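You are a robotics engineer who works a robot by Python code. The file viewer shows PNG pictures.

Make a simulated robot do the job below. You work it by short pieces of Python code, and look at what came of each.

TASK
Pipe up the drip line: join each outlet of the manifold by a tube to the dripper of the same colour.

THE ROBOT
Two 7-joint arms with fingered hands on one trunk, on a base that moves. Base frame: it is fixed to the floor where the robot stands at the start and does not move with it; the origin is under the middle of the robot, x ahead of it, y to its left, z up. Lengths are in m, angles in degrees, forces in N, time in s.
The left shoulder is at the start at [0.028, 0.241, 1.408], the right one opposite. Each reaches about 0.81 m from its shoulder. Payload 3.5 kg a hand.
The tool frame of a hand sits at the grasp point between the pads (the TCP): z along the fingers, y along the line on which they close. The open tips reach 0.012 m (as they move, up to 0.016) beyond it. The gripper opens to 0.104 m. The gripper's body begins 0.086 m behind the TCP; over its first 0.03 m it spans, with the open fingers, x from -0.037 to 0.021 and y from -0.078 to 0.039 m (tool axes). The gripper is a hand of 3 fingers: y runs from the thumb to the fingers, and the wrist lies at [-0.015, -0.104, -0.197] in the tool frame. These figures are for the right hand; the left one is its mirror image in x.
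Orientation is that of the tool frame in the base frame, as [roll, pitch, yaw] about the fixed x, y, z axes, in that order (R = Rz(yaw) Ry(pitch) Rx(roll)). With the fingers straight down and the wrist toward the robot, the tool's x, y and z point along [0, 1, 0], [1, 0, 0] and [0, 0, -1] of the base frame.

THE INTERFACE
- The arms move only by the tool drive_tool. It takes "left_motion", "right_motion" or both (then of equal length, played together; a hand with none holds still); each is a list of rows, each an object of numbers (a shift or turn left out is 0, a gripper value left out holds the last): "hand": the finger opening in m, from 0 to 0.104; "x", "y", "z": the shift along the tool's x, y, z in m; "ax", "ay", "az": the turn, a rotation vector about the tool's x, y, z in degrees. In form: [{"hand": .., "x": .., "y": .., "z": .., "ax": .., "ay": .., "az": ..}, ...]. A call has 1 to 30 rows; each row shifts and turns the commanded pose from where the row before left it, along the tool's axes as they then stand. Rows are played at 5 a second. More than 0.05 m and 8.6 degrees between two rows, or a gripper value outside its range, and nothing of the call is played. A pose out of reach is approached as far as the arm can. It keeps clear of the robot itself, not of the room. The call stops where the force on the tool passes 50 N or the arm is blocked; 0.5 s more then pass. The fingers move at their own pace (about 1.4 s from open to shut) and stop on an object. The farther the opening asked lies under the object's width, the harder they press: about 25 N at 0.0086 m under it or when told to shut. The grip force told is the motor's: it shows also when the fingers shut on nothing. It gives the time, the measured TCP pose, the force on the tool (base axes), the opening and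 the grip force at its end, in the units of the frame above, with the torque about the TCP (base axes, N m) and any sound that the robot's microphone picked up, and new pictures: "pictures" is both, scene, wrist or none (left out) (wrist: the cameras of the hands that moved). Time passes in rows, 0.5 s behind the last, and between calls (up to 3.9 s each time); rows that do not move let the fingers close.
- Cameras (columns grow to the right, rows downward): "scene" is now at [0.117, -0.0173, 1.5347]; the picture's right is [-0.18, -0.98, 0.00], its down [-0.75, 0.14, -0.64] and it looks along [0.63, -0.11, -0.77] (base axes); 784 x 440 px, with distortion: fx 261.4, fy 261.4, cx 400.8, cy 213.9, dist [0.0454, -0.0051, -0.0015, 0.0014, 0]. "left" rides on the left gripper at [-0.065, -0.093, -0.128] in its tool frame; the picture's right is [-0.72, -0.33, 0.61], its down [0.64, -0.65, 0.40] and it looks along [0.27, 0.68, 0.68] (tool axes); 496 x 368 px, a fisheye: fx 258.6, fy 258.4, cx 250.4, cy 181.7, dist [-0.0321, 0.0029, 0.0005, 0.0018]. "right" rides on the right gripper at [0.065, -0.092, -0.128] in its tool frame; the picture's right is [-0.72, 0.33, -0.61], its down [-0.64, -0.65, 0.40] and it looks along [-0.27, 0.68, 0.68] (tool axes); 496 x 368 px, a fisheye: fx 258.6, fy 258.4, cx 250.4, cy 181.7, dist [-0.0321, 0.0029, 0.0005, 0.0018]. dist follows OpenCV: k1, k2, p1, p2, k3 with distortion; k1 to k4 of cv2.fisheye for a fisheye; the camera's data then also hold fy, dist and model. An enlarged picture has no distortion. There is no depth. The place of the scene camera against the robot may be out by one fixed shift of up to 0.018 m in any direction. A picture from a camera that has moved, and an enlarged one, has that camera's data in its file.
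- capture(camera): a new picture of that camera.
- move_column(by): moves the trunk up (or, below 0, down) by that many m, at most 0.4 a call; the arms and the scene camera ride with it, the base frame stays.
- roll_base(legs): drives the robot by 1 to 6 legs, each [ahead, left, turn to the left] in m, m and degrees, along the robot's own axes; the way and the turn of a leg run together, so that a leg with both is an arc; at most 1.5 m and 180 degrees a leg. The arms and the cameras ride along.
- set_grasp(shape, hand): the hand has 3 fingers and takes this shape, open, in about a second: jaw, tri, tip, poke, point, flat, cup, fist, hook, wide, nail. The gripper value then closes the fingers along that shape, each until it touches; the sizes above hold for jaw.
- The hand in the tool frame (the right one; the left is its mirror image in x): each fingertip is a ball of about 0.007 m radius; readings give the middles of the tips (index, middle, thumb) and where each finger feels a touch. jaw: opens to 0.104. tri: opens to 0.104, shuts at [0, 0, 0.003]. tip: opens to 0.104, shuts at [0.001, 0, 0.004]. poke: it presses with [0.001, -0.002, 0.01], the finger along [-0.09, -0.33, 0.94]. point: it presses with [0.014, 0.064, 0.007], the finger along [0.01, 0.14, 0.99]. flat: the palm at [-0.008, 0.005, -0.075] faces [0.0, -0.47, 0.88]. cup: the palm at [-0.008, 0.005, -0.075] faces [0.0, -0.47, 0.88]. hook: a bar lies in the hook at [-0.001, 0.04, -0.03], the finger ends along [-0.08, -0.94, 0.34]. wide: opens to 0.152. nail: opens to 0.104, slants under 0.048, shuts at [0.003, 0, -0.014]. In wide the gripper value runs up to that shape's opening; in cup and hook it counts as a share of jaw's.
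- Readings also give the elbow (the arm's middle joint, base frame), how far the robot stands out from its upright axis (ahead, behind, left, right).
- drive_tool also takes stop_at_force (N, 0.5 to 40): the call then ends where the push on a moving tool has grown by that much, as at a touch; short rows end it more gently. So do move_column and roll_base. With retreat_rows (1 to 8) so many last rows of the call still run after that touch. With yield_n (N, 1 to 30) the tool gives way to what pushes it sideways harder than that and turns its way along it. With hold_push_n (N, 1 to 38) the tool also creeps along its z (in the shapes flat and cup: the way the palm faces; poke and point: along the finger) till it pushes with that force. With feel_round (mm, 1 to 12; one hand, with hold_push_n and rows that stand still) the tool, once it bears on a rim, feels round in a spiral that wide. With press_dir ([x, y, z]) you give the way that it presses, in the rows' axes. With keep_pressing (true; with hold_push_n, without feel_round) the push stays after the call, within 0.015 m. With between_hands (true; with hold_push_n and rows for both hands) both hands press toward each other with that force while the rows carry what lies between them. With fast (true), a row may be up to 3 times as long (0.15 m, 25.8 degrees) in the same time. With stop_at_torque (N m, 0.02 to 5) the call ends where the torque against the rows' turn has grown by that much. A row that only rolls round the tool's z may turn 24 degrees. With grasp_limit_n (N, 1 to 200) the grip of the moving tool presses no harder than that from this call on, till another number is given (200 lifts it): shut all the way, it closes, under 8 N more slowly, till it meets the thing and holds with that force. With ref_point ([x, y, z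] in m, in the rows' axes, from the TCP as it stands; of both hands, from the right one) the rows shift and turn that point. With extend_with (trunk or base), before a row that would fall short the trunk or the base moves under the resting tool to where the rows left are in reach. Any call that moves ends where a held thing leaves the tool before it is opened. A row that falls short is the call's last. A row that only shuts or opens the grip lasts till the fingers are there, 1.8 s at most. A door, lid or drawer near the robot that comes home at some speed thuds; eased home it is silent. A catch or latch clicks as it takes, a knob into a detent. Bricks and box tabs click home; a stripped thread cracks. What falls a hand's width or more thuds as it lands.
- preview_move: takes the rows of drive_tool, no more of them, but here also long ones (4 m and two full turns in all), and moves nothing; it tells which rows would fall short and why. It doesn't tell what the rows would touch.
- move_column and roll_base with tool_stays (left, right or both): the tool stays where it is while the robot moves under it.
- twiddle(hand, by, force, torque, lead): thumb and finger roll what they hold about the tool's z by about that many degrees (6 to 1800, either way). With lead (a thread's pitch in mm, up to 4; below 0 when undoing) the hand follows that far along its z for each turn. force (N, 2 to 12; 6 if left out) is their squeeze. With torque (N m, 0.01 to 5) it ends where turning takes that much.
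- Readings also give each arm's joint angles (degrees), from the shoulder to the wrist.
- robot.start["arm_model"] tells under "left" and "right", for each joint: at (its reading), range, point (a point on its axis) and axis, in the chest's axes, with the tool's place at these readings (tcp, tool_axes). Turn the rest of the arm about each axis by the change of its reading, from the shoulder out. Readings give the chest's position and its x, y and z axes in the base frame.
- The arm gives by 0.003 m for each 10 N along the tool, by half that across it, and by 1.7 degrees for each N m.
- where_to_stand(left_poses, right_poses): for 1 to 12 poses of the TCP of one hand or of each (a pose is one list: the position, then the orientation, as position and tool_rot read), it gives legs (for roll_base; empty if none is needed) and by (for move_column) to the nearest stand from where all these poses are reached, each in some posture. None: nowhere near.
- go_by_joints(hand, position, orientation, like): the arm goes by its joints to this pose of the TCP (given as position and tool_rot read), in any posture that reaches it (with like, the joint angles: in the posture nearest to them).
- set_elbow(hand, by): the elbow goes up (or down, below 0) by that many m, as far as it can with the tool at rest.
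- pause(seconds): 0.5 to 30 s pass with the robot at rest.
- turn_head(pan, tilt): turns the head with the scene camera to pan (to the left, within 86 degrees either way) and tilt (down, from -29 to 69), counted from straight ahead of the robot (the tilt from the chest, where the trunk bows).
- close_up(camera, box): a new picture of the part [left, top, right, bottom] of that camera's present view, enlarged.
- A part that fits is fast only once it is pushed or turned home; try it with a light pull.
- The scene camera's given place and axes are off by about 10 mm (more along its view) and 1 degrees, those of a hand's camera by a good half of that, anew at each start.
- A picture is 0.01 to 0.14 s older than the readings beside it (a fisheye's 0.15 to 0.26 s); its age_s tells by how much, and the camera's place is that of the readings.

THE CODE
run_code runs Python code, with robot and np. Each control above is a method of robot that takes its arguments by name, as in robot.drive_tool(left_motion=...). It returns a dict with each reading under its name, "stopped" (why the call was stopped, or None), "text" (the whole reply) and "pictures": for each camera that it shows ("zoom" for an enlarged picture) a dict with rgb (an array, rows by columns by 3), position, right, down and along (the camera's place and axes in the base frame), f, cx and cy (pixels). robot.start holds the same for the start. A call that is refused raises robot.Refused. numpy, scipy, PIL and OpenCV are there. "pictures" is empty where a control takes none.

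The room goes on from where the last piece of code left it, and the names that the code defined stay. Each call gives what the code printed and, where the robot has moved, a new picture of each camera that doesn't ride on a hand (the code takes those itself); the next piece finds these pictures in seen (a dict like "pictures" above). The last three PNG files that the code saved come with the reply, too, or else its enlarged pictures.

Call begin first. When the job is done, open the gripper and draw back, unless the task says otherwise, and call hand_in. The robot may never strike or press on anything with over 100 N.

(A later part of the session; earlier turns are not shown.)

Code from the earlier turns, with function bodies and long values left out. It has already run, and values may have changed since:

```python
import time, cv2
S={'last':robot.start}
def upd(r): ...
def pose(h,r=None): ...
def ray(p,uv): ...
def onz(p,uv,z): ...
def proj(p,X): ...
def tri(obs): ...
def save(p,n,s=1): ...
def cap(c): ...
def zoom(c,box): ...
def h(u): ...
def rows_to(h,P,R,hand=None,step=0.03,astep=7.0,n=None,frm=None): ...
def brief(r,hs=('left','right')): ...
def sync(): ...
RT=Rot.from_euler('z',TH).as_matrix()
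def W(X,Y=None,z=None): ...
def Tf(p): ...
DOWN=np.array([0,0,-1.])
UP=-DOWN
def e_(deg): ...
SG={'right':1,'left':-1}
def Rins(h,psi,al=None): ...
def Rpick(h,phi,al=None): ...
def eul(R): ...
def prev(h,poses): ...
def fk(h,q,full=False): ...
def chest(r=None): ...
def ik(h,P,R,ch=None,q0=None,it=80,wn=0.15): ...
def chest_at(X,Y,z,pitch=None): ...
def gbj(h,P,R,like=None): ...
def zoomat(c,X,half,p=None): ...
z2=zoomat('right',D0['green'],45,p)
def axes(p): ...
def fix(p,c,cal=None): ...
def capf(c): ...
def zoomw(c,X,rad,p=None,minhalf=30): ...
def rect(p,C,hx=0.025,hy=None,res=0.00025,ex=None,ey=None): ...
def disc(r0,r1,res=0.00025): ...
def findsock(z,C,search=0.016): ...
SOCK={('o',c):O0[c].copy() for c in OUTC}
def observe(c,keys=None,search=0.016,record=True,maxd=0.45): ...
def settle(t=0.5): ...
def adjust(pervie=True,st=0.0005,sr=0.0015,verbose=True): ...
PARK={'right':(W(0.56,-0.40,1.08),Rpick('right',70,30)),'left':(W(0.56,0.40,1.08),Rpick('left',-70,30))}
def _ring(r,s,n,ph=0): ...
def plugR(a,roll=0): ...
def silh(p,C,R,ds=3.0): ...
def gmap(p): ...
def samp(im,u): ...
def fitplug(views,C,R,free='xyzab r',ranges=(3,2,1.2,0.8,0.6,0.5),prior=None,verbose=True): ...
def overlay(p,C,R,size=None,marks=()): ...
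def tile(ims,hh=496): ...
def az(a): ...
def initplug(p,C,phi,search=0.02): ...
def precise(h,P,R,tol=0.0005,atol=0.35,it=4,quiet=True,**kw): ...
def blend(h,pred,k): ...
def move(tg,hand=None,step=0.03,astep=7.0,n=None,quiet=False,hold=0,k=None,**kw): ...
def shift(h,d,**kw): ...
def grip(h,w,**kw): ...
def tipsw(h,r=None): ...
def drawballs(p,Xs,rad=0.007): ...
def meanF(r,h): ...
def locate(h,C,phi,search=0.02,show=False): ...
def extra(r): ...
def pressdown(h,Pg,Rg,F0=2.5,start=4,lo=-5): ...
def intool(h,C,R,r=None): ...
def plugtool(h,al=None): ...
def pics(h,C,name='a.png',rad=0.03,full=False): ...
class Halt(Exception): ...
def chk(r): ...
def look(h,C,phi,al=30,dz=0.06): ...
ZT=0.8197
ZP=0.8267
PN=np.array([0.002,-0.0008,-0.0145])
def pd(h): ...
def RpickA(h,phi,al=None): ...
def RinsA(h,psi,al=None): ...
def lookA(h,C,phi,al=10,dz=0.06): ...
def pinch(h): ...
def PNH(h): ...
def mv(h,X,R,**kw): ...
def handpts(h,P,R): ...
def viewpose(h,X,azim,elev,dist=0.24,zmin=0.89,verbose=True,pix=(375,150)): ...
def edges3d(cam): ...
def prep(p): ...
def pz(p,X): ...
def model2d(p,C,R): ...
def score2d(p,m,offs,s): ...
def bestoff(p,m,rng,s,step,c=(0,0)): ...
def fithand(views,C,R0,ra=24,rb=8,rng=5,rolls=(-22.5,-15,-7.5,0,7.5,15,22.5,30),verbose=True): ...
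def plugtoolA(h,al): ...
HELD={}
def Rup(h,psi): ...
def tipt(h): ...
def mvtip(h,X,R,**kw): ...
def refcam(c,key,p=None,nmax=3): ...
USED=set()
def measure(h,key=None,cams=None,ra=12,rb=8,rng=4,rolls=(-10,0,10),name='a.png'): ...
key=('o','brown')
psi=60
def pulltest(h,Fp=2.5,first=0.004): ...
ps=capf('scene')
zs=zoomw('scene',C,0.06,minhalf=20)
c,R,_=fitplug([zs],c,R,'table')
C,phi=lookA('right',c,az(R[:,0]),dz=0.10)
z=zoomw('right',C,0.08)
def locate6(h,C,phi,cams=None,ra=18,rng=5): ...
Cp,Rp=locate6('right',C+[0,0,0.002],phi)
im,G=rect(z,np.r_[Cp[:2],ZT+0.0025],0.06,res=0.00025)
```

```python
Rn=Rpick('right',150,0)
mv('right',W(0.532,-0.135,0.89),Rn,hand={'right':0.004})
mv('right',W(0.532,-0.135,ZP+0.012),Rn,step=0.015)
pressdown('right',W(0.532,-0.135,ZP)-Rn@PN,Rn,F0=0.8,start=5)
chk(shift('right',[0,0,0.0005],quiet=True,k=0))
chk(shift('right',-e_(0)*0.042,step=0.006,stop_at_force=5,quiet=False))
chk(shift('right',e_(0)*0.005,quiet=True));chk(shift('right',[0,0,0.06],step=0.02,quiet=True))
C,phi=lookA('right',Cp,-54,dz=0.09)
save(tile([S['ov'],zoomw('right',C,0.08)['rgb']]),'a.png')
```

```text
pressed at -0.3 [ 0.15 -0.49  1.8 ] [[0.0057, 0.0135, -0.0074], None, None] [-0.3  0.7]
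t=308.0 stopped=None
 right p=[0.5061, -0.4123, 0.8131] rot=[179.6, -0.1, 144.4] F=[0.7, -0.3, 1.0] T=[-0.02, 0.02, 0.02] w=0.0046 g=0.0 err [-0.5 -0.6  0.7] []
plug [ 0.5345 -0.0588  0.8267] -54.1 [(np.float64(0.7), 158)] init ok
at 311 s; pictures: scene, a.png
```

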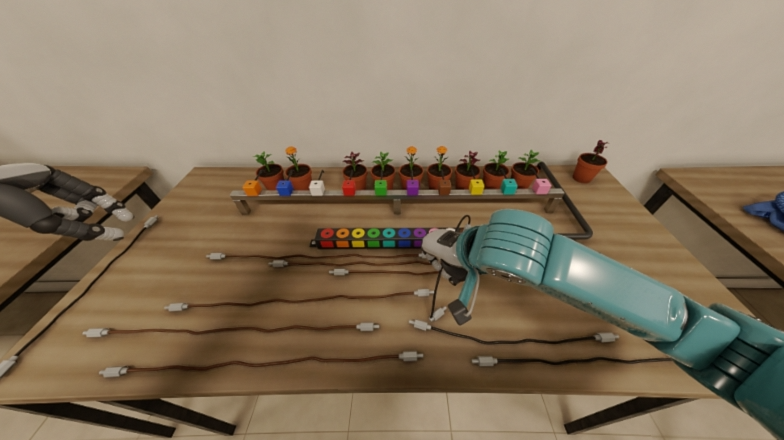

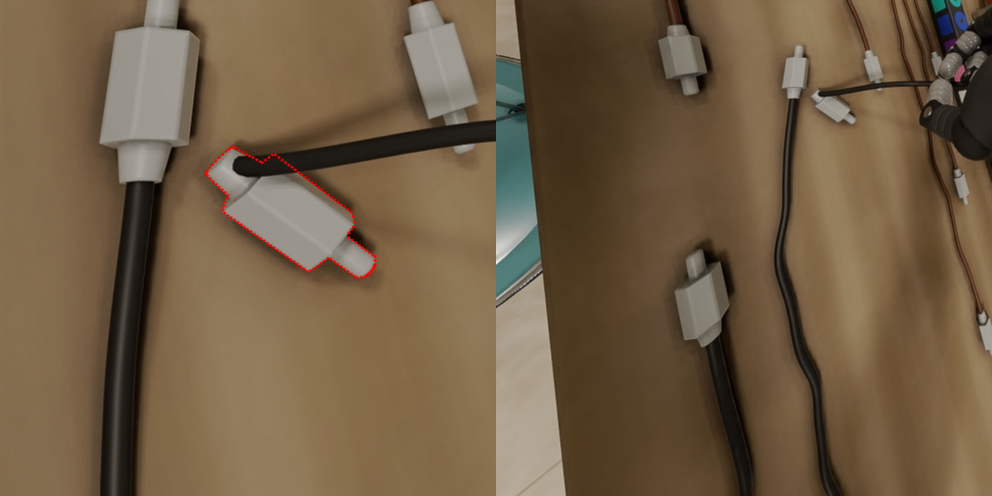

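```python
def basepos():
    b=S['last']['robot x, y, heading'];return Tf([b[0],b[1],0])[:2],b[2]+5.6
def chest_for(X,Y):
    c,Rc=chest();b,_=basepos();return c+RT@np.r_[X-b[0],Y-b[1],0],Rc
def margins(h,poses,X,Y):
    ch=chest_for(X,Y);q=np.array([35,45,-35,100,40,-50,20.]);out=[]
    for P,R in poses:
        q,e,m,el=ik(h,P,R,ch,q0=q,it=45);out.append(-99 if e>1e-3 else min(m,q[3]-15,(el[2]-0.90)*400))
    return out
def stands(h,poses,Xs=(0.03,0.09,0.15),Ys=np.arange(-0.3,0.61,0.1)):
    for X in Xs: print('X',X,' '.join('%.1f:%d'%(Y,min(margins(h,poses,X,Y))) for Y in Ys))
def topdown(p,C,half=0.06,z=None):
    n=240;im,G=rect(p,np.r_[C[:2],ZT+0.0025 if z is None else z],half,res=half/n);return im,(lambda X:tuple(int(round(v)) for v in (n-(X-C)@e_(90)/half*n,n-(X-C)@e_(0)/half*n)))
Rg=RpickA('right',phi,45);Pg=C-Rg@PN
print(basepos());stands('right',[(Pg,Rg)],Ys=np.arange(-0.1,0.41,0.1))
Ri=RinsA('right',35,35);stands('right',[(SOCK[('d','brown')]+[0,0,0.012]-Ri@PN,Ri)],Ys=np.arange(-0.2,0.41,0.1))
im,f=topdown(zoomw('right',C,0.07),C)
for v,rr in (([0.002,0.0215,-0.0145],30),([0.002,-0.0215,-0.0145],34),([0.002,0.035,-0.022],34),([0.002,-0.035,-0.022],36)): cv2.circle(im,f(Pg+Rg@v),rr,(0,255,0),1)
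save(im,'a.png',1.5)
```

```text
(array([ 0.1288, -0.0007]), -0.10000000000000053)
X 0.03 -0.1:16 0.0:16 0.1:19 0.2:32 0.3:35 0.4:44
X 0.09 -0.1:13 0.0:7 0.1:14 0.2:21 0.3:24 0.4:33
X 0.15 -0.1:5 0.0:2 0.1:11 0.2:12 0.3:15 0.4:25
X 0.03 -0.2:-99 -0.1:-99 0.0:-99 0.1:-99 0.2:-99 0.3:-99 0.4:-99
X 0.09 -0.2:-99 -0.1:6 0.0:17 0.1:26 0.2:36 0.3:31 0.4:-99
X 0.15 -0.2:-99 -0.1:12 0.0:21 0.1:22 0.2:25 0.3:34 0.4:37
at 311 s; pictures: a.png
```

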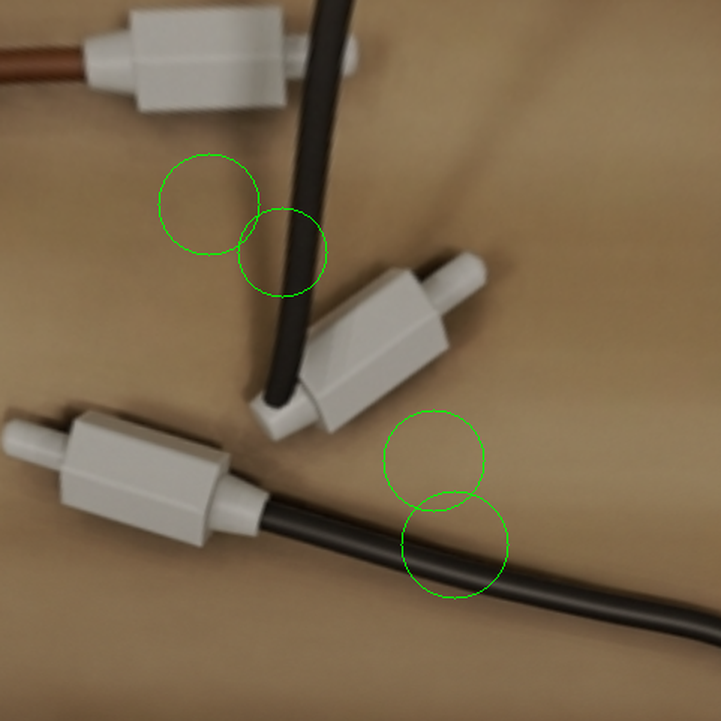

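```python
def parkpose(h):
    b,_=basepos();return (W(b[0]+0.43,b[1]-SG[h]*0.38,1.07),Rpick(h,SG[h]*70,25))
def park(*hs): return chk(move({h:parkpose(h) for h in hs},quiet=True))
def gobase(X,Y,**kw):
    b,hd=basepos();r=upd(robot.roll_base(legs=[[float(X-b[0]),float(Y-b[1]),float(-hd)]],**kw));sync();print('base',basepos(),r['stopped'],extra(r));return chk(r)
def checkmap(keys=(('o','red'),('o','teal'),('d','red'),('d','yellow'))):
    o,_=observe('scene',keys=[k for k in keys if k not in USED],search=0.012,record=False);print('map',{k:((v-SOCK[k])@RT*1000).round(1)[:2] for k,v in o.items()})
mv('right',W(0.55,-0.2,1.03),RpickA('right',-70,10))
gobase(0.10,0.2);checkmap()
def pickA(h,C,phi,al=45,back=0.001,op=0.029,F=(5,25),lift=0.016,start=5):
    Rg=RpickA(h,phi,al);Pg=C-e_(phi)*back-Rg@PNH(h)
    chk(move({h:(Pg+[0,0,0.045],Rg)},hand={h:op},quiet=True));chk(move({h:(Pg+[0,0,0.012],Rg)},step=0.01,quiet=True,stop_at_force=4))
    pressdown(h,Pg,Rg,start=start)
    for f in F:
        r=grip(h,0.0,grasp_limit_n=f,hold_push_n=3,press_dir=pd(h));sync()
    r=chk(shift(h,[0,0,lift],step=0.008,hold=2,quiet=False));print(r[h+'_fingertips'])
    HELD[h]=(PNH(h)+[0,0,0.004],plugtoolA(h,al));return r
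C,phi=lookA('right',C,phi,dz=0.08)
r=pickA('right',C,phi);print(r['right_joint angles'])
z,zs=pics('right',pinch('right'))
```

```text
base (array([0.1019, 0.2004]), 0.09999999999999964) None []
map {('o', 'red'): array([0.2, 0.7]), ('o', 'teal'): array([0.3, 0.9]), ('d', 'red'): array([0.1, 0.9]), ('d', 'yellow'): array([0.4, 1.1])}
plug [ 0.5366 -0.0594  0.8267] -54.1 [(np.float64(0.69), 156)] init ok
pressed at -0.3 [-0.81 -0.8   4.65] [[0.005, 0.0183, -0.0059], None, [0.0072, -0.0169, -0.0087]] [2.2 2.1]
t=325.5 stopped=None
 right p=[0.5649, -0.3492, 0.8195] rot=[179.9, 44.9, 120.1] F=[2.1, 0.8, 4.3] T=[0.04, 0.04, -0.02] w=0.0202 g=0.1 [[0.0035, 0.0139, -0.0141], [-0.0096, -0.0036, -0.0466], [0.0026, -0.0217, -0.0151]] ['right_touch: [[0.007, 0.0095, -0.0071], -, -]']
t=326.5 stopped=None
 right p=[0.5634, -0.3503, 0.8226] rot=[179.8, 45.0, 120.0] F=[-3.6, 0.2, 7.7] T=[0.08, 0.04, 0.07] w=0.0063 g=25.0 [[0.0035, 0.0069, -0.0147], [-0.0075, -0.0041, -0.0504], [0.0023, -0.0166, -0.0143]] ['right_touch: [[0.0055, 0.0038, -0.0119], -, [0.0036, -0.0119, -0.0141]]']
t=328.1 stopped=stopped in row 5 (right hand): the held thing left the tool; the commanded pose is now the measured one
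 right p=[0.5633, -0.3494, 0.8349] rot=[180.0, 44.8, 120.2] F=[0.8, 1.2, -0.6] T=[0.01, -0.03, -0.01] w=0.0000 g=19.3 err [-0.1  0.9 -3.7] ['stopped in row 5 (right hand): the held thing left the tool; the commanded pose is now the measured one']
Traceback (most recent call last):
  File "code44", line 20, in <module>
    r=pickA('right',C,phi);print(r['right_joint angles'])
  File "code44", line 17, in pickA
    r=chk(shift(h,[0,0,lift],step=0.008,hold=2,quiet=False));print(r[h+'_fingertips'])
  File "code27", line 4, in chk
    if r['stopped']: raise Halt(r['stopped'])
                     ^^^^^^^^^^^^^^^^^^^^^^^^
Halt: stopped in row 5 (right hand): the held thing left the tool; the commanded pose is now the measured one
at 328 s; pictures: scene, 744_zoom.png, 745_zoom.png, 748_zoom.png
```

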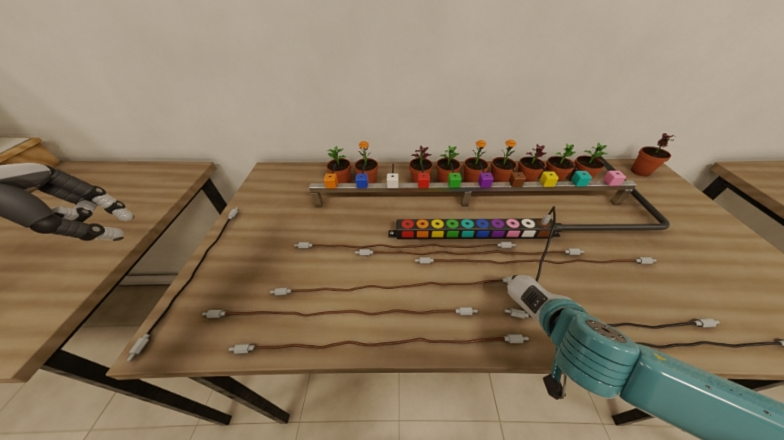

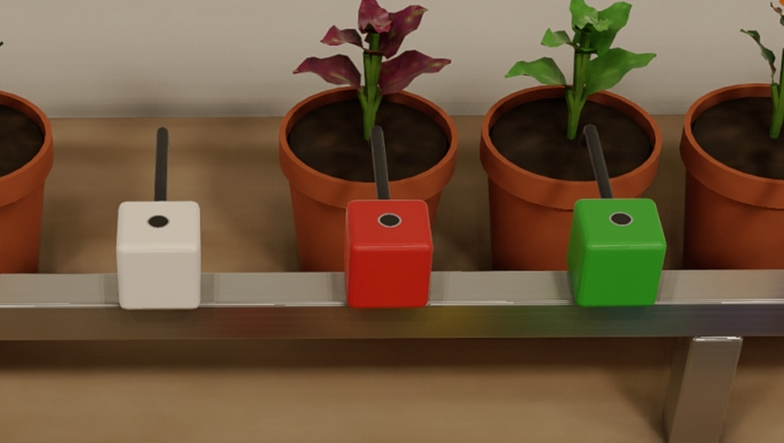

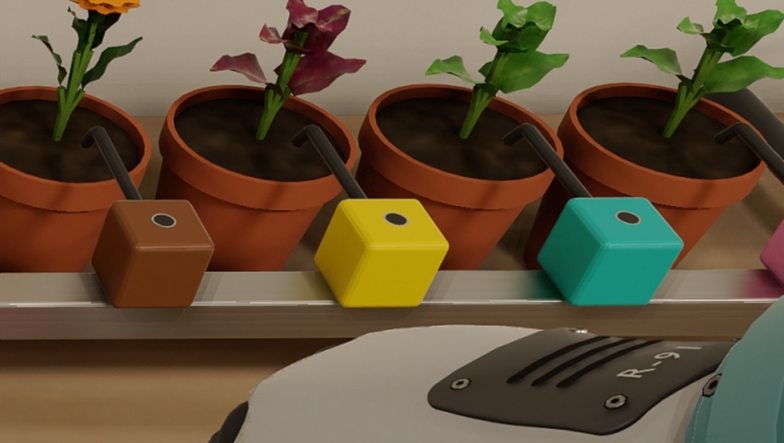

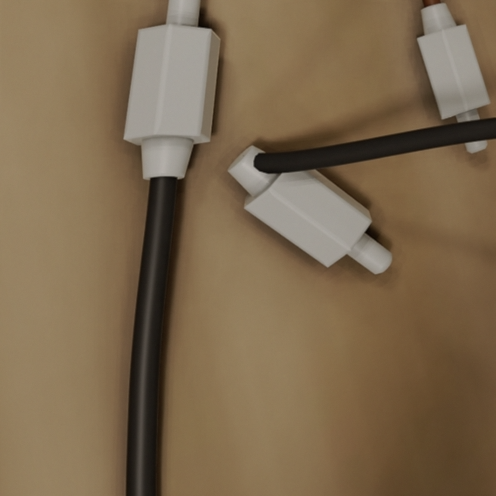

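```python
r=grip('right',0.029,grasp_limit_n=5);chk(shift('right',[0,0,0.04],step=0.015,quiet=True))
C,phi=lookA('right',C,phi,dz=0.08);ov=S['ov']
def closeon(h,f=5):
    for i in range(3):
        r=upd(robot.drive_tool(**{h+'_motion':[{'hand':0.0}]+[{'x':0.0}]*2},grasp_limit_n=f));tc=r.get(h+'_touch') or [None]*3
        if r[h+'_grasp_force']>2 or r[h+'_gripper_width']<0.015: break
    print('closed',r[h+'_gripper_width'],r[h+'_grasp_force'],meanF(r,h),r[h+'_fingertips'],r.get(h+'_touch'));return r
def firm(h,Fs=(10,25),t=0.6):
    for f in Fs:
        r=chk(upd(robot.drive_tool(**{h+'_motion':[{'hand':0.0}]+[{'x':0.0}]*int(t*5)},grasp_limit_n=f)))
        print('  firm',f,r[h+'_gripper_width'],r[h+'_grasp_force'],r.get(h+'_touch'))
    return r
def pickA(h,C,phi,al=0,back=0.001,op=0.028,lift=0.012,start=4,F0=2.0):
    Rg=RpickA(h,phi,al);Pg=C-e_(phi)*back-Rg@PNH(h)
    chk(move({h:(Pg+[0,0,0.045],Rg)},hand={h:op},quiet=True,grasp_limit_n=5));chk(move({h:(Pg+[0,0,0.012],Rg)},step=0.01,quiet=True,stop_at_force=4))
    pressdown(h,Pg,Rg,start=start,F0=F0)
    closeon(h)
    r=chk(shift(h,[0,0,lift],step=0.006,hold=1,quiet=True))
    HELD[h]=(PNH(h)+[0,0,0.002],plugtoolA(h,al));return r
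r=pickA('right',C,phi,0)
z1=zoomw('right',pinch('right'),0.03)
firm('right',(10,16,25))
z2=zoomw('right',pinch('right'),0.03)
save(tile([ov,z1['rgb'],z2['rgb']]),'a.png')
```

```text
t=329.2 stopped=None
 right p=[0.5632, -0.3495, 0.8348] rot=[180.0, 44.8, 120.2] F=[-1.2, 0.6, 0.1] T=[0.0, 0.0, -0.01] w=0.0295 g=0.1 [[0.0013, 0.0208, -0.0134], [-0.0087, -0.004, -0.0472], [0.0031, -0.0232, -0.0145]] []
plug [ 0.5223 -0.0548  0.8267] -63.4 [(np.float64(0.7), 163)] init ok
pressed at 3.2 [ 0.19 -0.8   2.11] [None, None, [0.0049, -0.0155, -0.0112]] [3.7 4.4]
closed 0.0048 4.8 [ 0.3  -0.24  2.6 ] [[0.0038, 0.0052, -0.0116], [-0.0091, -0.0044, -0.0548], [0.002, -0.0175, -0.0153]] [[0.0028, -0.0004, -0.0113], None, [0.0049, -0.0111, -0.0118]]
Traceback (most recent call last):
  File "code45", line 23, in <module>
    firm('right',(10,16,25))
    ~~~~^^^^^^^^^^^^^^^^^^^^
  File "code45", line 11, in firm
    r=chk(upd(robot.drive_tool(**{h+'_motion':[{'hand':0.0}]+[{'x':0.0}]*int(t*5)},grasp_limit_n=f)))
  File "code27", line 4, in chk
    if r['stopped']: raise Halt(r['stopped'])
                     ^^^^^^^^^^^^^^^^^^^^^^^^
Halt: stopped in row 4 (right hand): the held thing left the tool; the commanded pose is now the measured one
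at 342 s; pictures: scene, 764_zoom.png, 772_zoom.png
```

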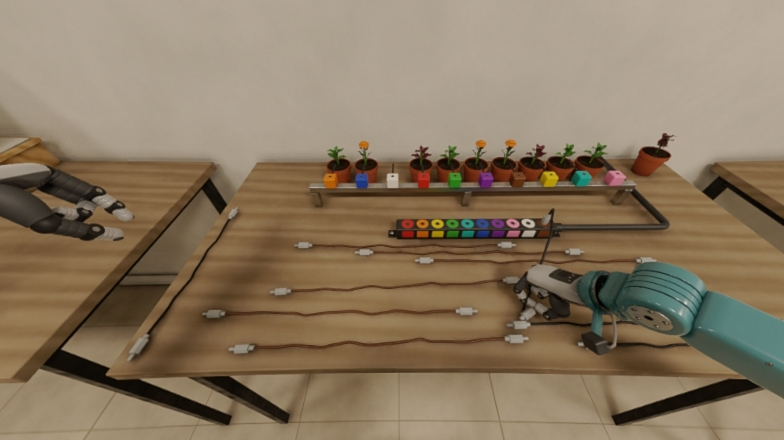

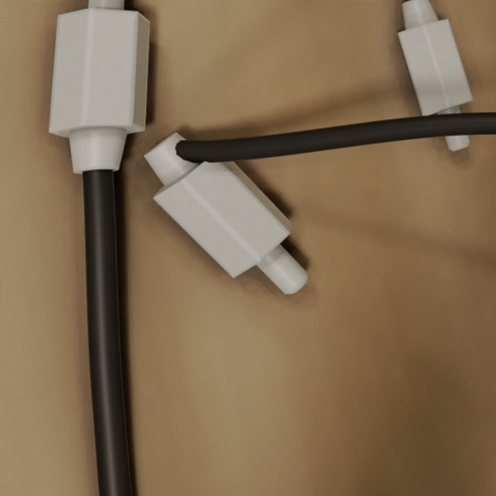

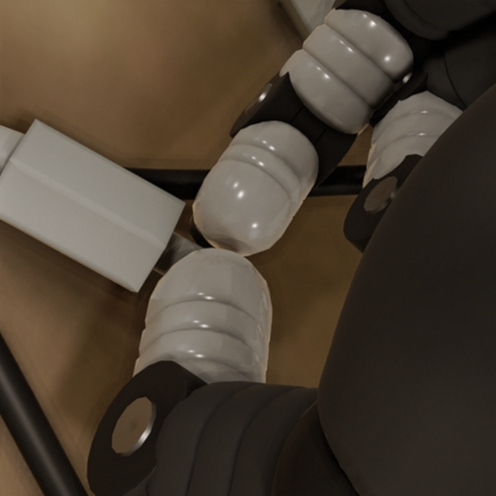

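```python
r=grip('right',0.028,grasp_limit_n=5);chk(shift('right',[0,0,0.05],step=0.012,quiet=True))
mv('right',W(0.56,-0.16,0.95),RpickA('right',-70,10),hold=2)
save(zoomw('scene',W(0.58,-0.06,0.83),0.11),'a.png',1.5);save(zoomw('right',W(0.52,-0.04,0.83),0.10),'b.png',1.5)
```

```text
t=343.2 stopped=None
 right p=[0.545, -0.3356, 0.8273] rot=[-179.8, 0.1, 111.2] F=[-0.1, -0.2, 0.3] T=[0.01, -0.01, 0.02] w=0.0284 g=0.1 [[0.0019, 0.021, -0.0144], [-0.009, -0.0048, -0.0467], [0.0039, -0.0223, -0.0153]] []
at 346 s; pictures: scene, a.png, b.png
```

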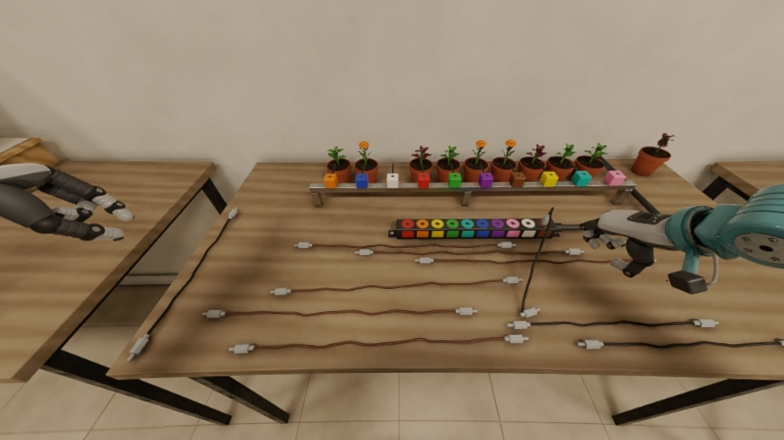

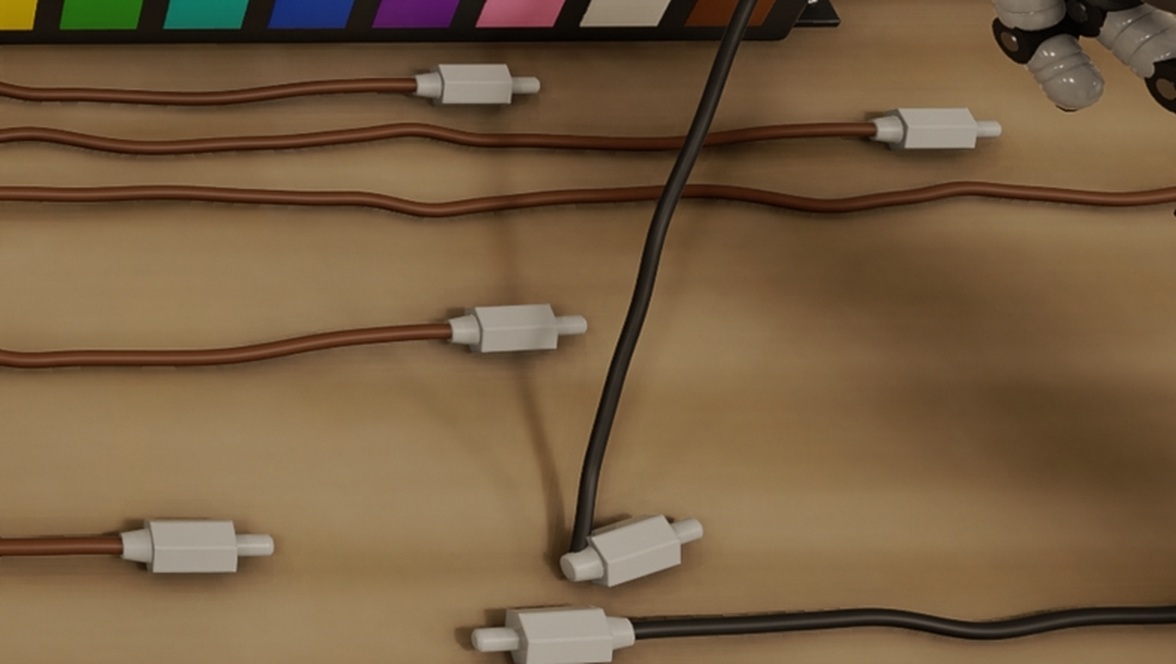

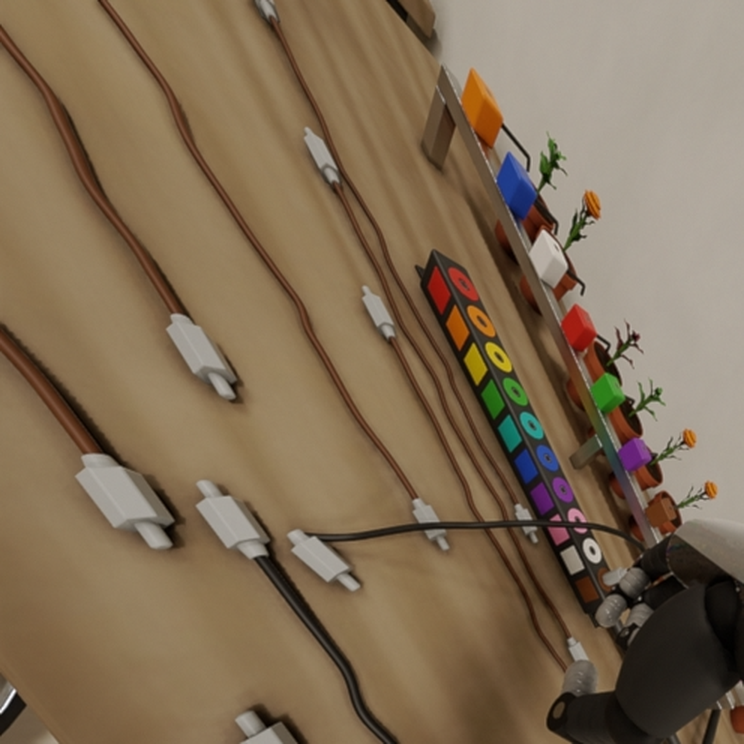

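```python
zs=zoomw('scene',W(0.58,-0.06,0.83),0.11);zr=zoomw('right',W(0.52,-0.04,0.83),0.10)
def polytri(pa,ua,pb,poly):
    """point on ray ua of view a that lies on the polyline of view b"""
    poly=np.array(poly,float);pts=np.vstack([np.linspace(a,b,40) for a,b in zip(poly[:-1],poly[1:])]);best=min((tri([(pa,ua),(pb,u)]) for u in pts),key=lambda v:v[1][0]);return best
pb=np.array([(312,538),(345,537),(400,530),(450,526),(500,524),(550,523),(600,528),(630,538)])/1.5
TP=[]
for u in [(582,530),(590,470),(620,380),(640,310),(660,240),(700,130)]:
    X,e=polytri(zs,np.array(u)/1.5,zr,pb);TP.append(X);print(Tf(X),np.round(e,4))
J=onz(zs,np.array((578,562))/1.5,ZP);print(Tf(J),[round(np.linalg.norm(x-J),3) for x in TP])
```

```text
[ 0.5152 -0.0325  0.8294] [0. 0.]
[ 0.5301 -0.0375  0.8369] [0.0001 0.0001]
[ 0.5478 -0.0463  0.8567] [0.0001 0.0001]
[ 0.5633 -0.0534  0.8697] [0. 0.]
[ 0.5794 -0.0611  0.8821] [0.0002 0.0002]
[ 0.6033 -0.0746  0.9036] [0.0001 0.0001]
[ 0.5068 -0.0293  0.8267] [np.float64(0.009), np.float64(0.027), np.float64(0.053), np.float64(0.075), np.float64(0.097), np.float64(0.131)]
at 346 s; pictures: 784_zoom.png, 786_zoom.png
```

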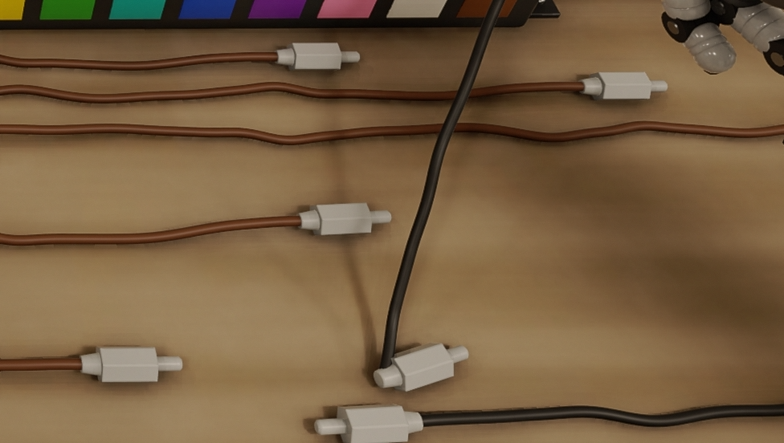

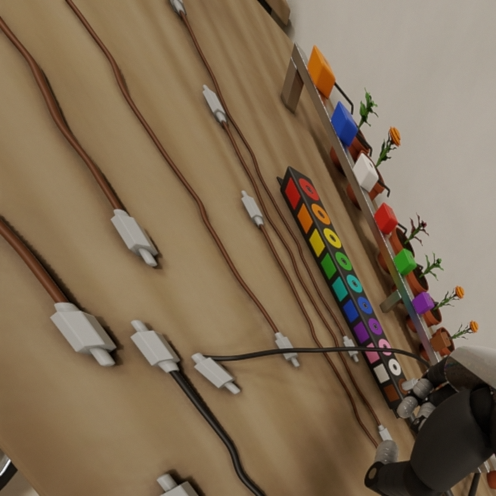

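```python
SHAPE={'left':'tip','right':'nail'}
def shape(h,s,w):
    if SHAPE[h]!=s: upd(robot.set_grasp(shape=s,hand=h));SHAPE[h]=s
    return upd(robot.drive_tool(**{h+'_motion':[{'hand':w}]}))
def PNH(h): return (PN if SHAPE[h]=='nail' else np.array([0.0005,-0.001,0.003]))*np.array([SG[h],1,1])
Rh=Rpick('right',153,0);Xh=TP[4]
mv('right',Xh+[0,0,0.11],Rh);shape('right','tip',0.035)
mv('right',Xh+[0,0,0.03],Rh);mv('right',Xh+[0,0,-0.002],Rh,step=0.01,hold=1)
z1=zoomw('right',Xh,0.05)
r=closeon('right',8);r=firm('right',(8,))
z2=zoomw('right',Xh,0.05)
r=mv('right',Xh+RT@np.array([0.015,-0.015,0.09]),Rh,step=0.012,hold=3,quiet=False)
save(tile([z1['rgb'],z2['rgb'],cap('right')['rgb']]),'a.png');save(zoomw('scene',Xh+[-0.03,0,0.03],0.12),'b.png')
```

```text
closed 0.0001 7.4 [0.02 0.14 0.12] [[0.0016, 0.0031, 0.0046], [-0.0087, -0.0043, -0.0498], [0.0007, -0.01, 0.0031]] None
  firm 8 0.0001 7.8 None
t=358.7 stopped=None
 right p=[0.6155, -0.3637, 0.9751] rot=[179.8, -0.2, 147.3] F=[-0.2, -0.7, -1.0] T=[0.0, 0.04, 0.01] w=0.0001 g=7.8 err [ 0.4 -1.5  0. ] []
at 359 s; pictures: scene, a.png, b.png
```

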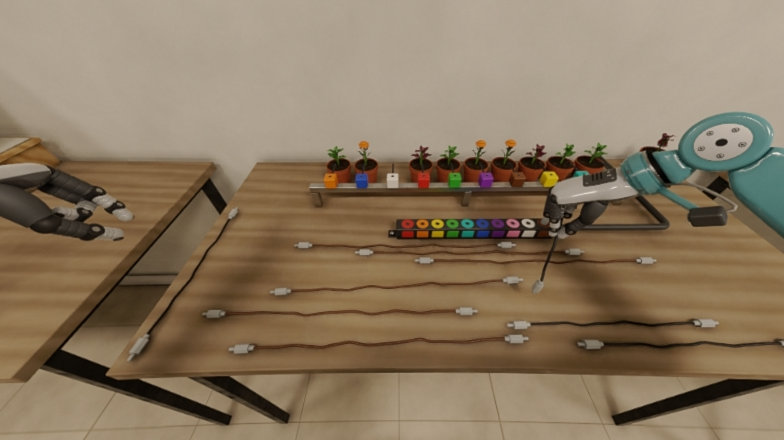

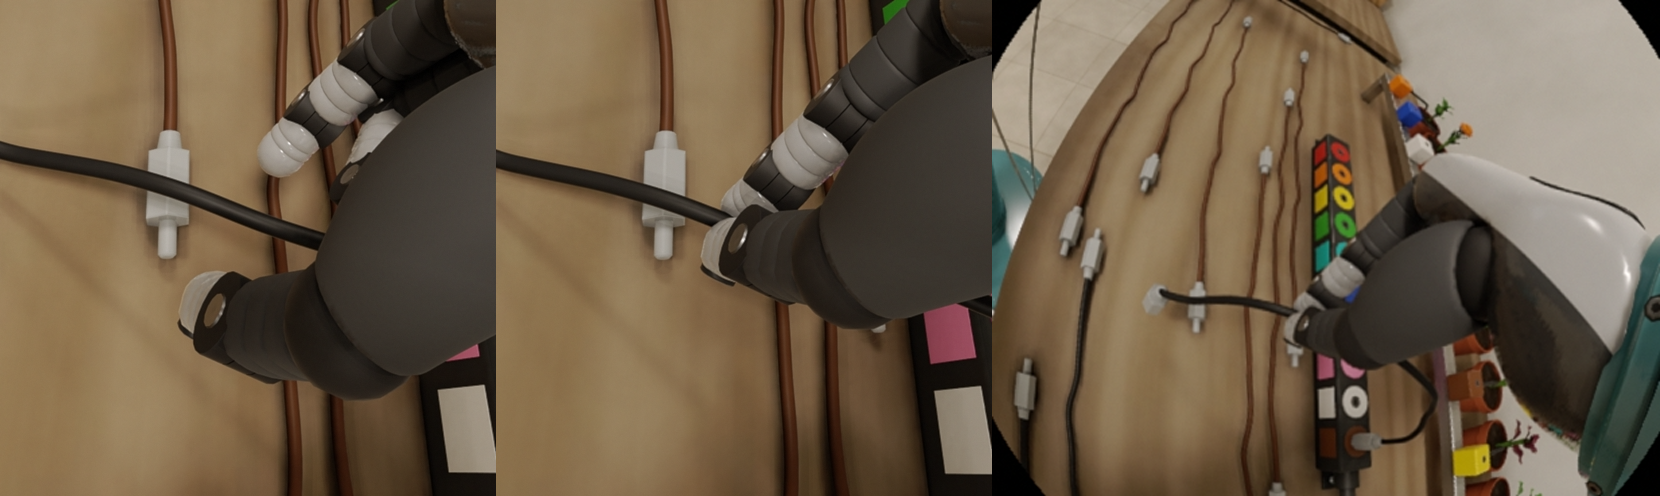

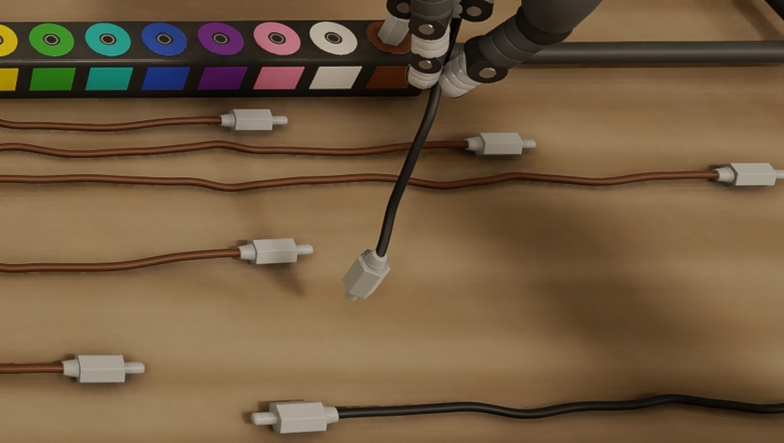

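```python
zr=zoomw('right',W(0.53,-0.045,0.90),0.05);zs=zoomw('scene',Xh+[-0.03,0,0.03],0.12);pr=capf('right')
X,e=tri([(zs,(366,274)),(pr,((1155-992)*368/496,299*368/496))]);print(Tf(X),e)
def locateV(C,cams,ra=12,rb=8,rng=5,R0=None):
    vs=[zoomw(c,C,0.036,minhalf=22) for c in cams];vs=[v for v in vs if v is not None]
    Cp,Rp=fithand(vs,C,plugR(DOWN) if R0 is None else R0,ra=ra,rb=rb,rng=rng,rolls=(-20,0,20))
    print('plug',Tf(Cp),'tilt',np.degrees((Rp[:,0]@RT)[:2]).round(1),'vertex azimuth',round(az(Rp[:,1])%60,1));return Cp,Rp
Cp,Rp=locateV(X,['right','scene']);save(tile(S['ovs']),'a.png')
TIPP=np.array([-0.0005,-0.001,0.003])
for psi in (-90,-60):
    Rl=RinsA('left',psi,60);print(psi);stands('left',[(Cp-Rl@TIPP,Rl)],Ys=np.arange(-0.3,0.21,0.1))
for psi in (-60,-30):
    Rl=RinsA('left',psi,60);print('drip',psi);stands('left',[(SOCK[('d','brown')]+[0,0,0.012]-Rl@TIPP,Rl)],Ys=np.arange(-0.5,0.11,0.1),Xs=(0.12,0.17))
print('right hold');stands('right',[S['cmd']['right']],Ys=np.arange(-0.3,0.21,0.1))
```

```text
[ 0.5369 -0.0543  0.8787] [np.float64(0.0009683080493804924), np.float64(0.000968308049380803)]
handfit [-1.3 -0.1 27.3] scores [42. 59.] alts [(95, [-1.0, 1.0, -33.0]), (95, [-1.0, 1.0, 27.0]), (86, [-0.0, 1.0, 26.0])] ray miss mm [0.8 0.8]
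plug [ 0.5377 -0.0547  0.8775] tilt [ 1.3 -0.1] vertex azimuth 2.7
-90
X 0.03 -0.3:38 -0.2:33 -0.1:29 0.0:27 0.1:19 0.2:1
X 0.09 -0.3:25 -0.2:20 -0.1:22 0.0:18 0.1:20 0.2:4
X 0.15 -0.3:14 -0.2:9 -0.1:11 0.0:9 0.1:13 0.2:4
-60
X 0.03 -0.3:25 -0.2:15 -0.1:11 0.0:16 0.1:5 0.2:-99
X 0.09 -0.3:13 -0.2:11 -0.1:4 0.0:8 0.1:4 0.2:-99
X 0.15 -0.3:2 -0.2:2 -0.1:1 0.0:4 0.1:3 0.2:-99
drip -60
X 0.12 -0.5:29 -0.4:45 -0.3:41 -0.2:30 -0.1:17 -0.0:-99 0.1:-99
X 0.17 -0.5:52 -0.4:52 -0.3:46 -0.2:35 -0.1:22 -0.0:6 0.1:-99
drip -30
X 0.12 -0.5:44 -0.4:37 -0.3:27 -0.2:16 -0.1:-99 -0.0:-99 0.1:-99
X 0.17 -0.5:41 -0.4:33 -0.3:29 -0.2:19 -0.1:7 -0.0:-99 0.1:-99
right hold
X 0.03 -0.3:-99 -0.2:17 -0.1:35 0.0:44 0.1:42 0.2:38
X 0.09 -0.3:4 -0.2:24 -0.1:41 0.0:43 0.1:42 0.2:42
X 0.15 -0.3:9 -0.2:28 -0.1:35 0.0:27 0.1:26 0.2:32
at 359 s; pictures: a.png
```

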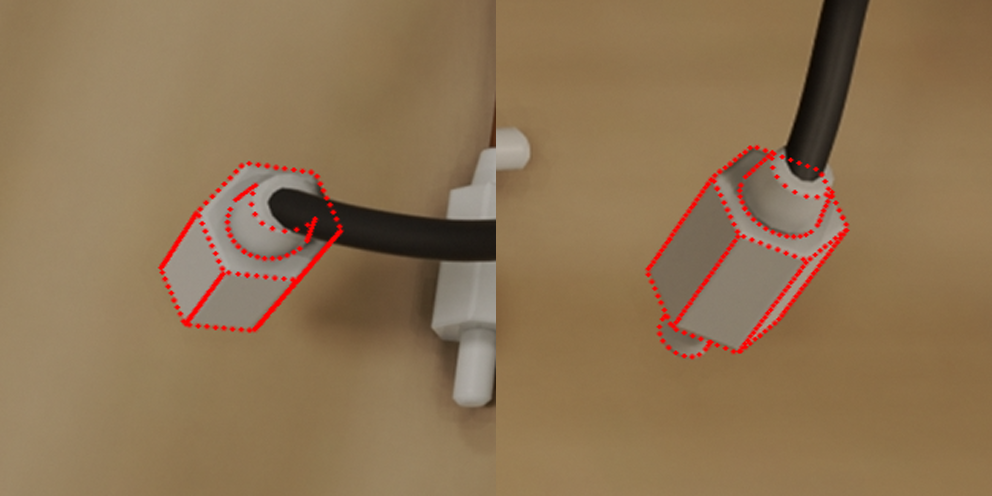

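```python
p0=robot.start['pictures']['scene'];p0=fix(p0,'scene')
gobase(0.03,-0.10,tool_stays='right');print(brief(S['last']),S['last']['right_joint angles'])
ps=capf('scene');save(ps,'b.png',1.5)
Cp,Rp=locateV(Cp,['right','scene'],R0=Rp)
psi=-68;Rl=RinsA('left',psi,60);zl=Rl[:,2]
print(prev('left',[(Cp-zl*0.08-Rl@TIPP,Rl),(Cp-Rl@TIPP,Rl)]))
def handgap():
    a,ra=handpts('left',*S['cmd']['left']);b,rb=handpts('right',*S['cmd']['right']);return (np.linalg.norm(a[:,None]-b[None],axis=2)-ra[:,None]-rb[None]).min()
a,ra=handpts('left',Cp-Rl@TIPP,Rl);b,rb=handpts('right',*S['cmd']['right']);print((np.linalg.norm(a[:,None]-b[None],axis=2)-ra[:,None]-rb[None]).round(3))
save(tile(S['ovs']),'a.png')
```

```text
base (array([ 0.0339, -0.1004]), -0.10000000000000053) None []
t=365.8 stopped=None
 left p=[0.5175, 0.0215, 1.0792] rot=[179.9, 30.1, 104.3] F=[0.0, -0.3, 0.0] T=[0.0, 0.01, 0.02] w=0.0191 g=0.0
 right p=[0.6163, -0.3637, 0.9744] rot=[179.7, 0.1, 147.2] F=[-0.3, 0.1, 1.3] T=[0.02, 0.02, 0.01] w=0.0001 g=8.0 [70.4, 8.3, -51.6, 74.1, 60.9, -74.9, -13.3]
handfit [ 0.8 -0.4 -0.1] scores [48. 60.] alts [(108, [1.0, -0.0, -0.0]), (97, [2.0, -1.0, -1.0]), (81, [5.0, -3.0, -0.0])] ray miss mm [0. 0.]
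plug [ 0.5391 -0.0569  0.8783] tilt [ 0.4 -0. ] vertex azimuth 2.8
every row is in reach
left fingertips at the last pose, as now bent (base frame): [[0.578, -0.335, 0.878], [0.549, -0.308, 0.917], [0.544, -0.344, 0.878]]
[[0.082 0.107 0.104 0.14  0.191 0.251 0.204]
 [0.067 0.085 0.096 0.125 0.183 0.246 0.204]
 [0.092 0.117 0.107 0.14  0.185 0.241 0.186]
 [0.048 0.054 0.067 0.072 0.128 0.186 0.131]
 [0.104 0.108 0.109 0.097 0.133 0.178 0.108]
 [0.16  0.161 0.158 0.13  0.149 0.177 0.106]
 [0.117 0.13  0.103 0.09  0.097 0.13  0.055]]
at 366 s; pictures: scene, b.png, a.png
```

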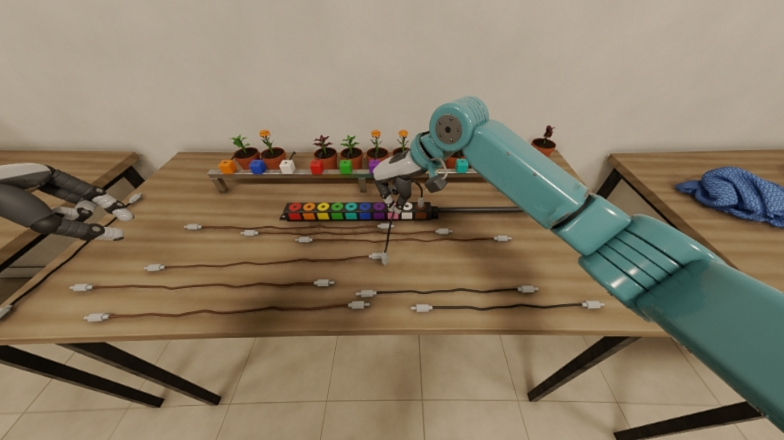

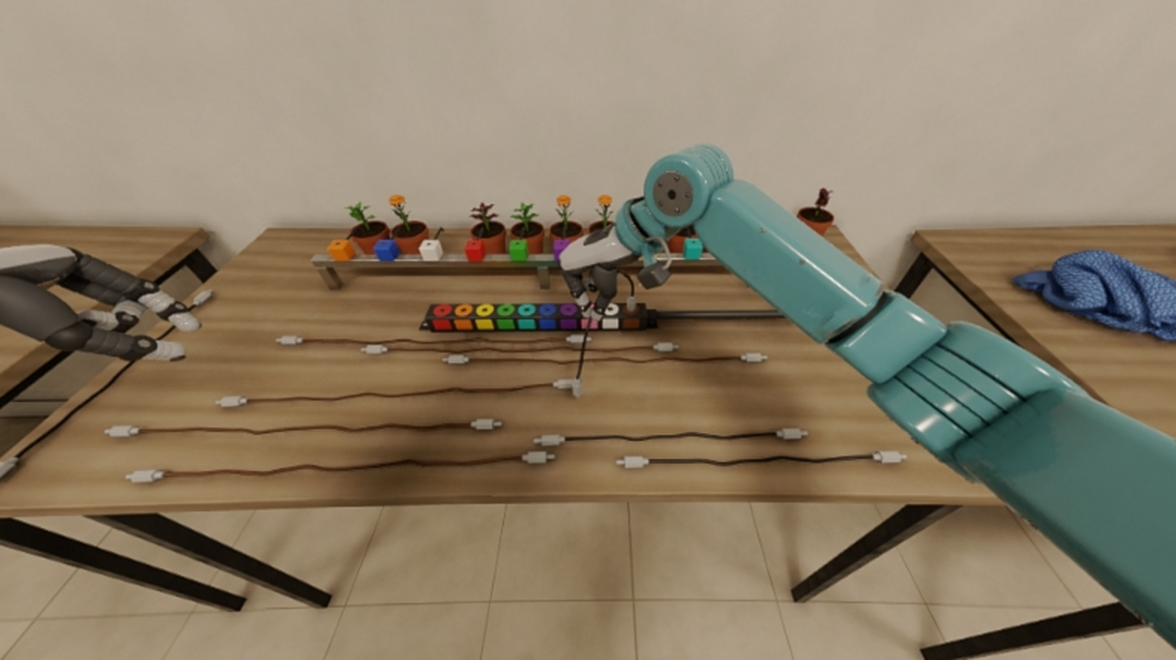

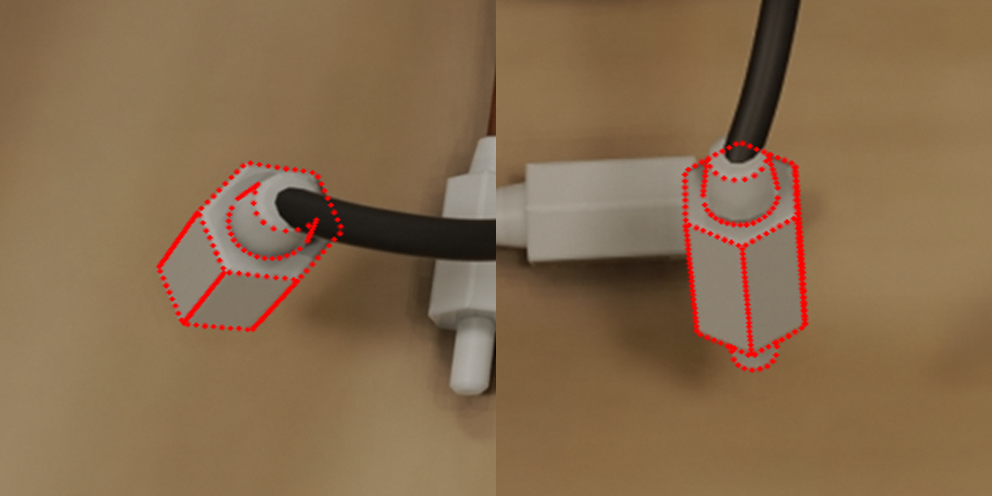

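```python
r=mv('left',Cp-e_(psi)*0.16+[0,0,0.06],Rl,hand={'left':0.034});print(r['left_joint angles'],Tf(r['left_elbow']))
r=mv('left',Cp-e_(psi)*0.035+[0,0,0.002],Rl,step=0.02,hold=2,stop_at_force=5);print(r['left_joint angles'])
Cp,Rp=locateV(Cp,['right','scene','left'],R0=Rp,ra=6,rb=0);ims=S['ovs']
r=mv('left',Cp+[0,0,0.001],Rl,step=0.01,hold=2)
T=tipsw('left');print('tips rel',((T-Cp)@np.stack([e_(psi),e_(psi+90),UP],1)*1000).round(1))
v=[zoomw(c,Cp,0.036,minhalf=22) for c in ('right','scene','left')]
save(tile(ims),'a.png');save(tile([x['rgb'] for x in v]),'b.png')
```

```text
[22.2, 49.8, -28.0, 136.8, 25.4, -77.3, 85.3] [0.1727 0.3579 1.0176]
[30.7, 25.9, -44.8, 118.0, 6.6, -78.4, 85.3]
handfit [0.2 0.3 0.4] scores [43. 62. 49.] alts [(154, [0.0, 0.0, 0.0]), (153, [0.0, 0.0, 0.0]), (153, [0.0, 0.0, 0.0])] ray miss mm [0.1 0.6 0.6]
plug [ 0.54   -0.0557  0.8767] tilt [0.4 0.3] vertex azimuth 2.5
tips rel [[ -1.3  27.1   0.3]
 [-33.7  -0.9  39.9]
 [ -0.8 -22.5   1.2]]
at 375 s; pictures: scene, a.png, b.png
```

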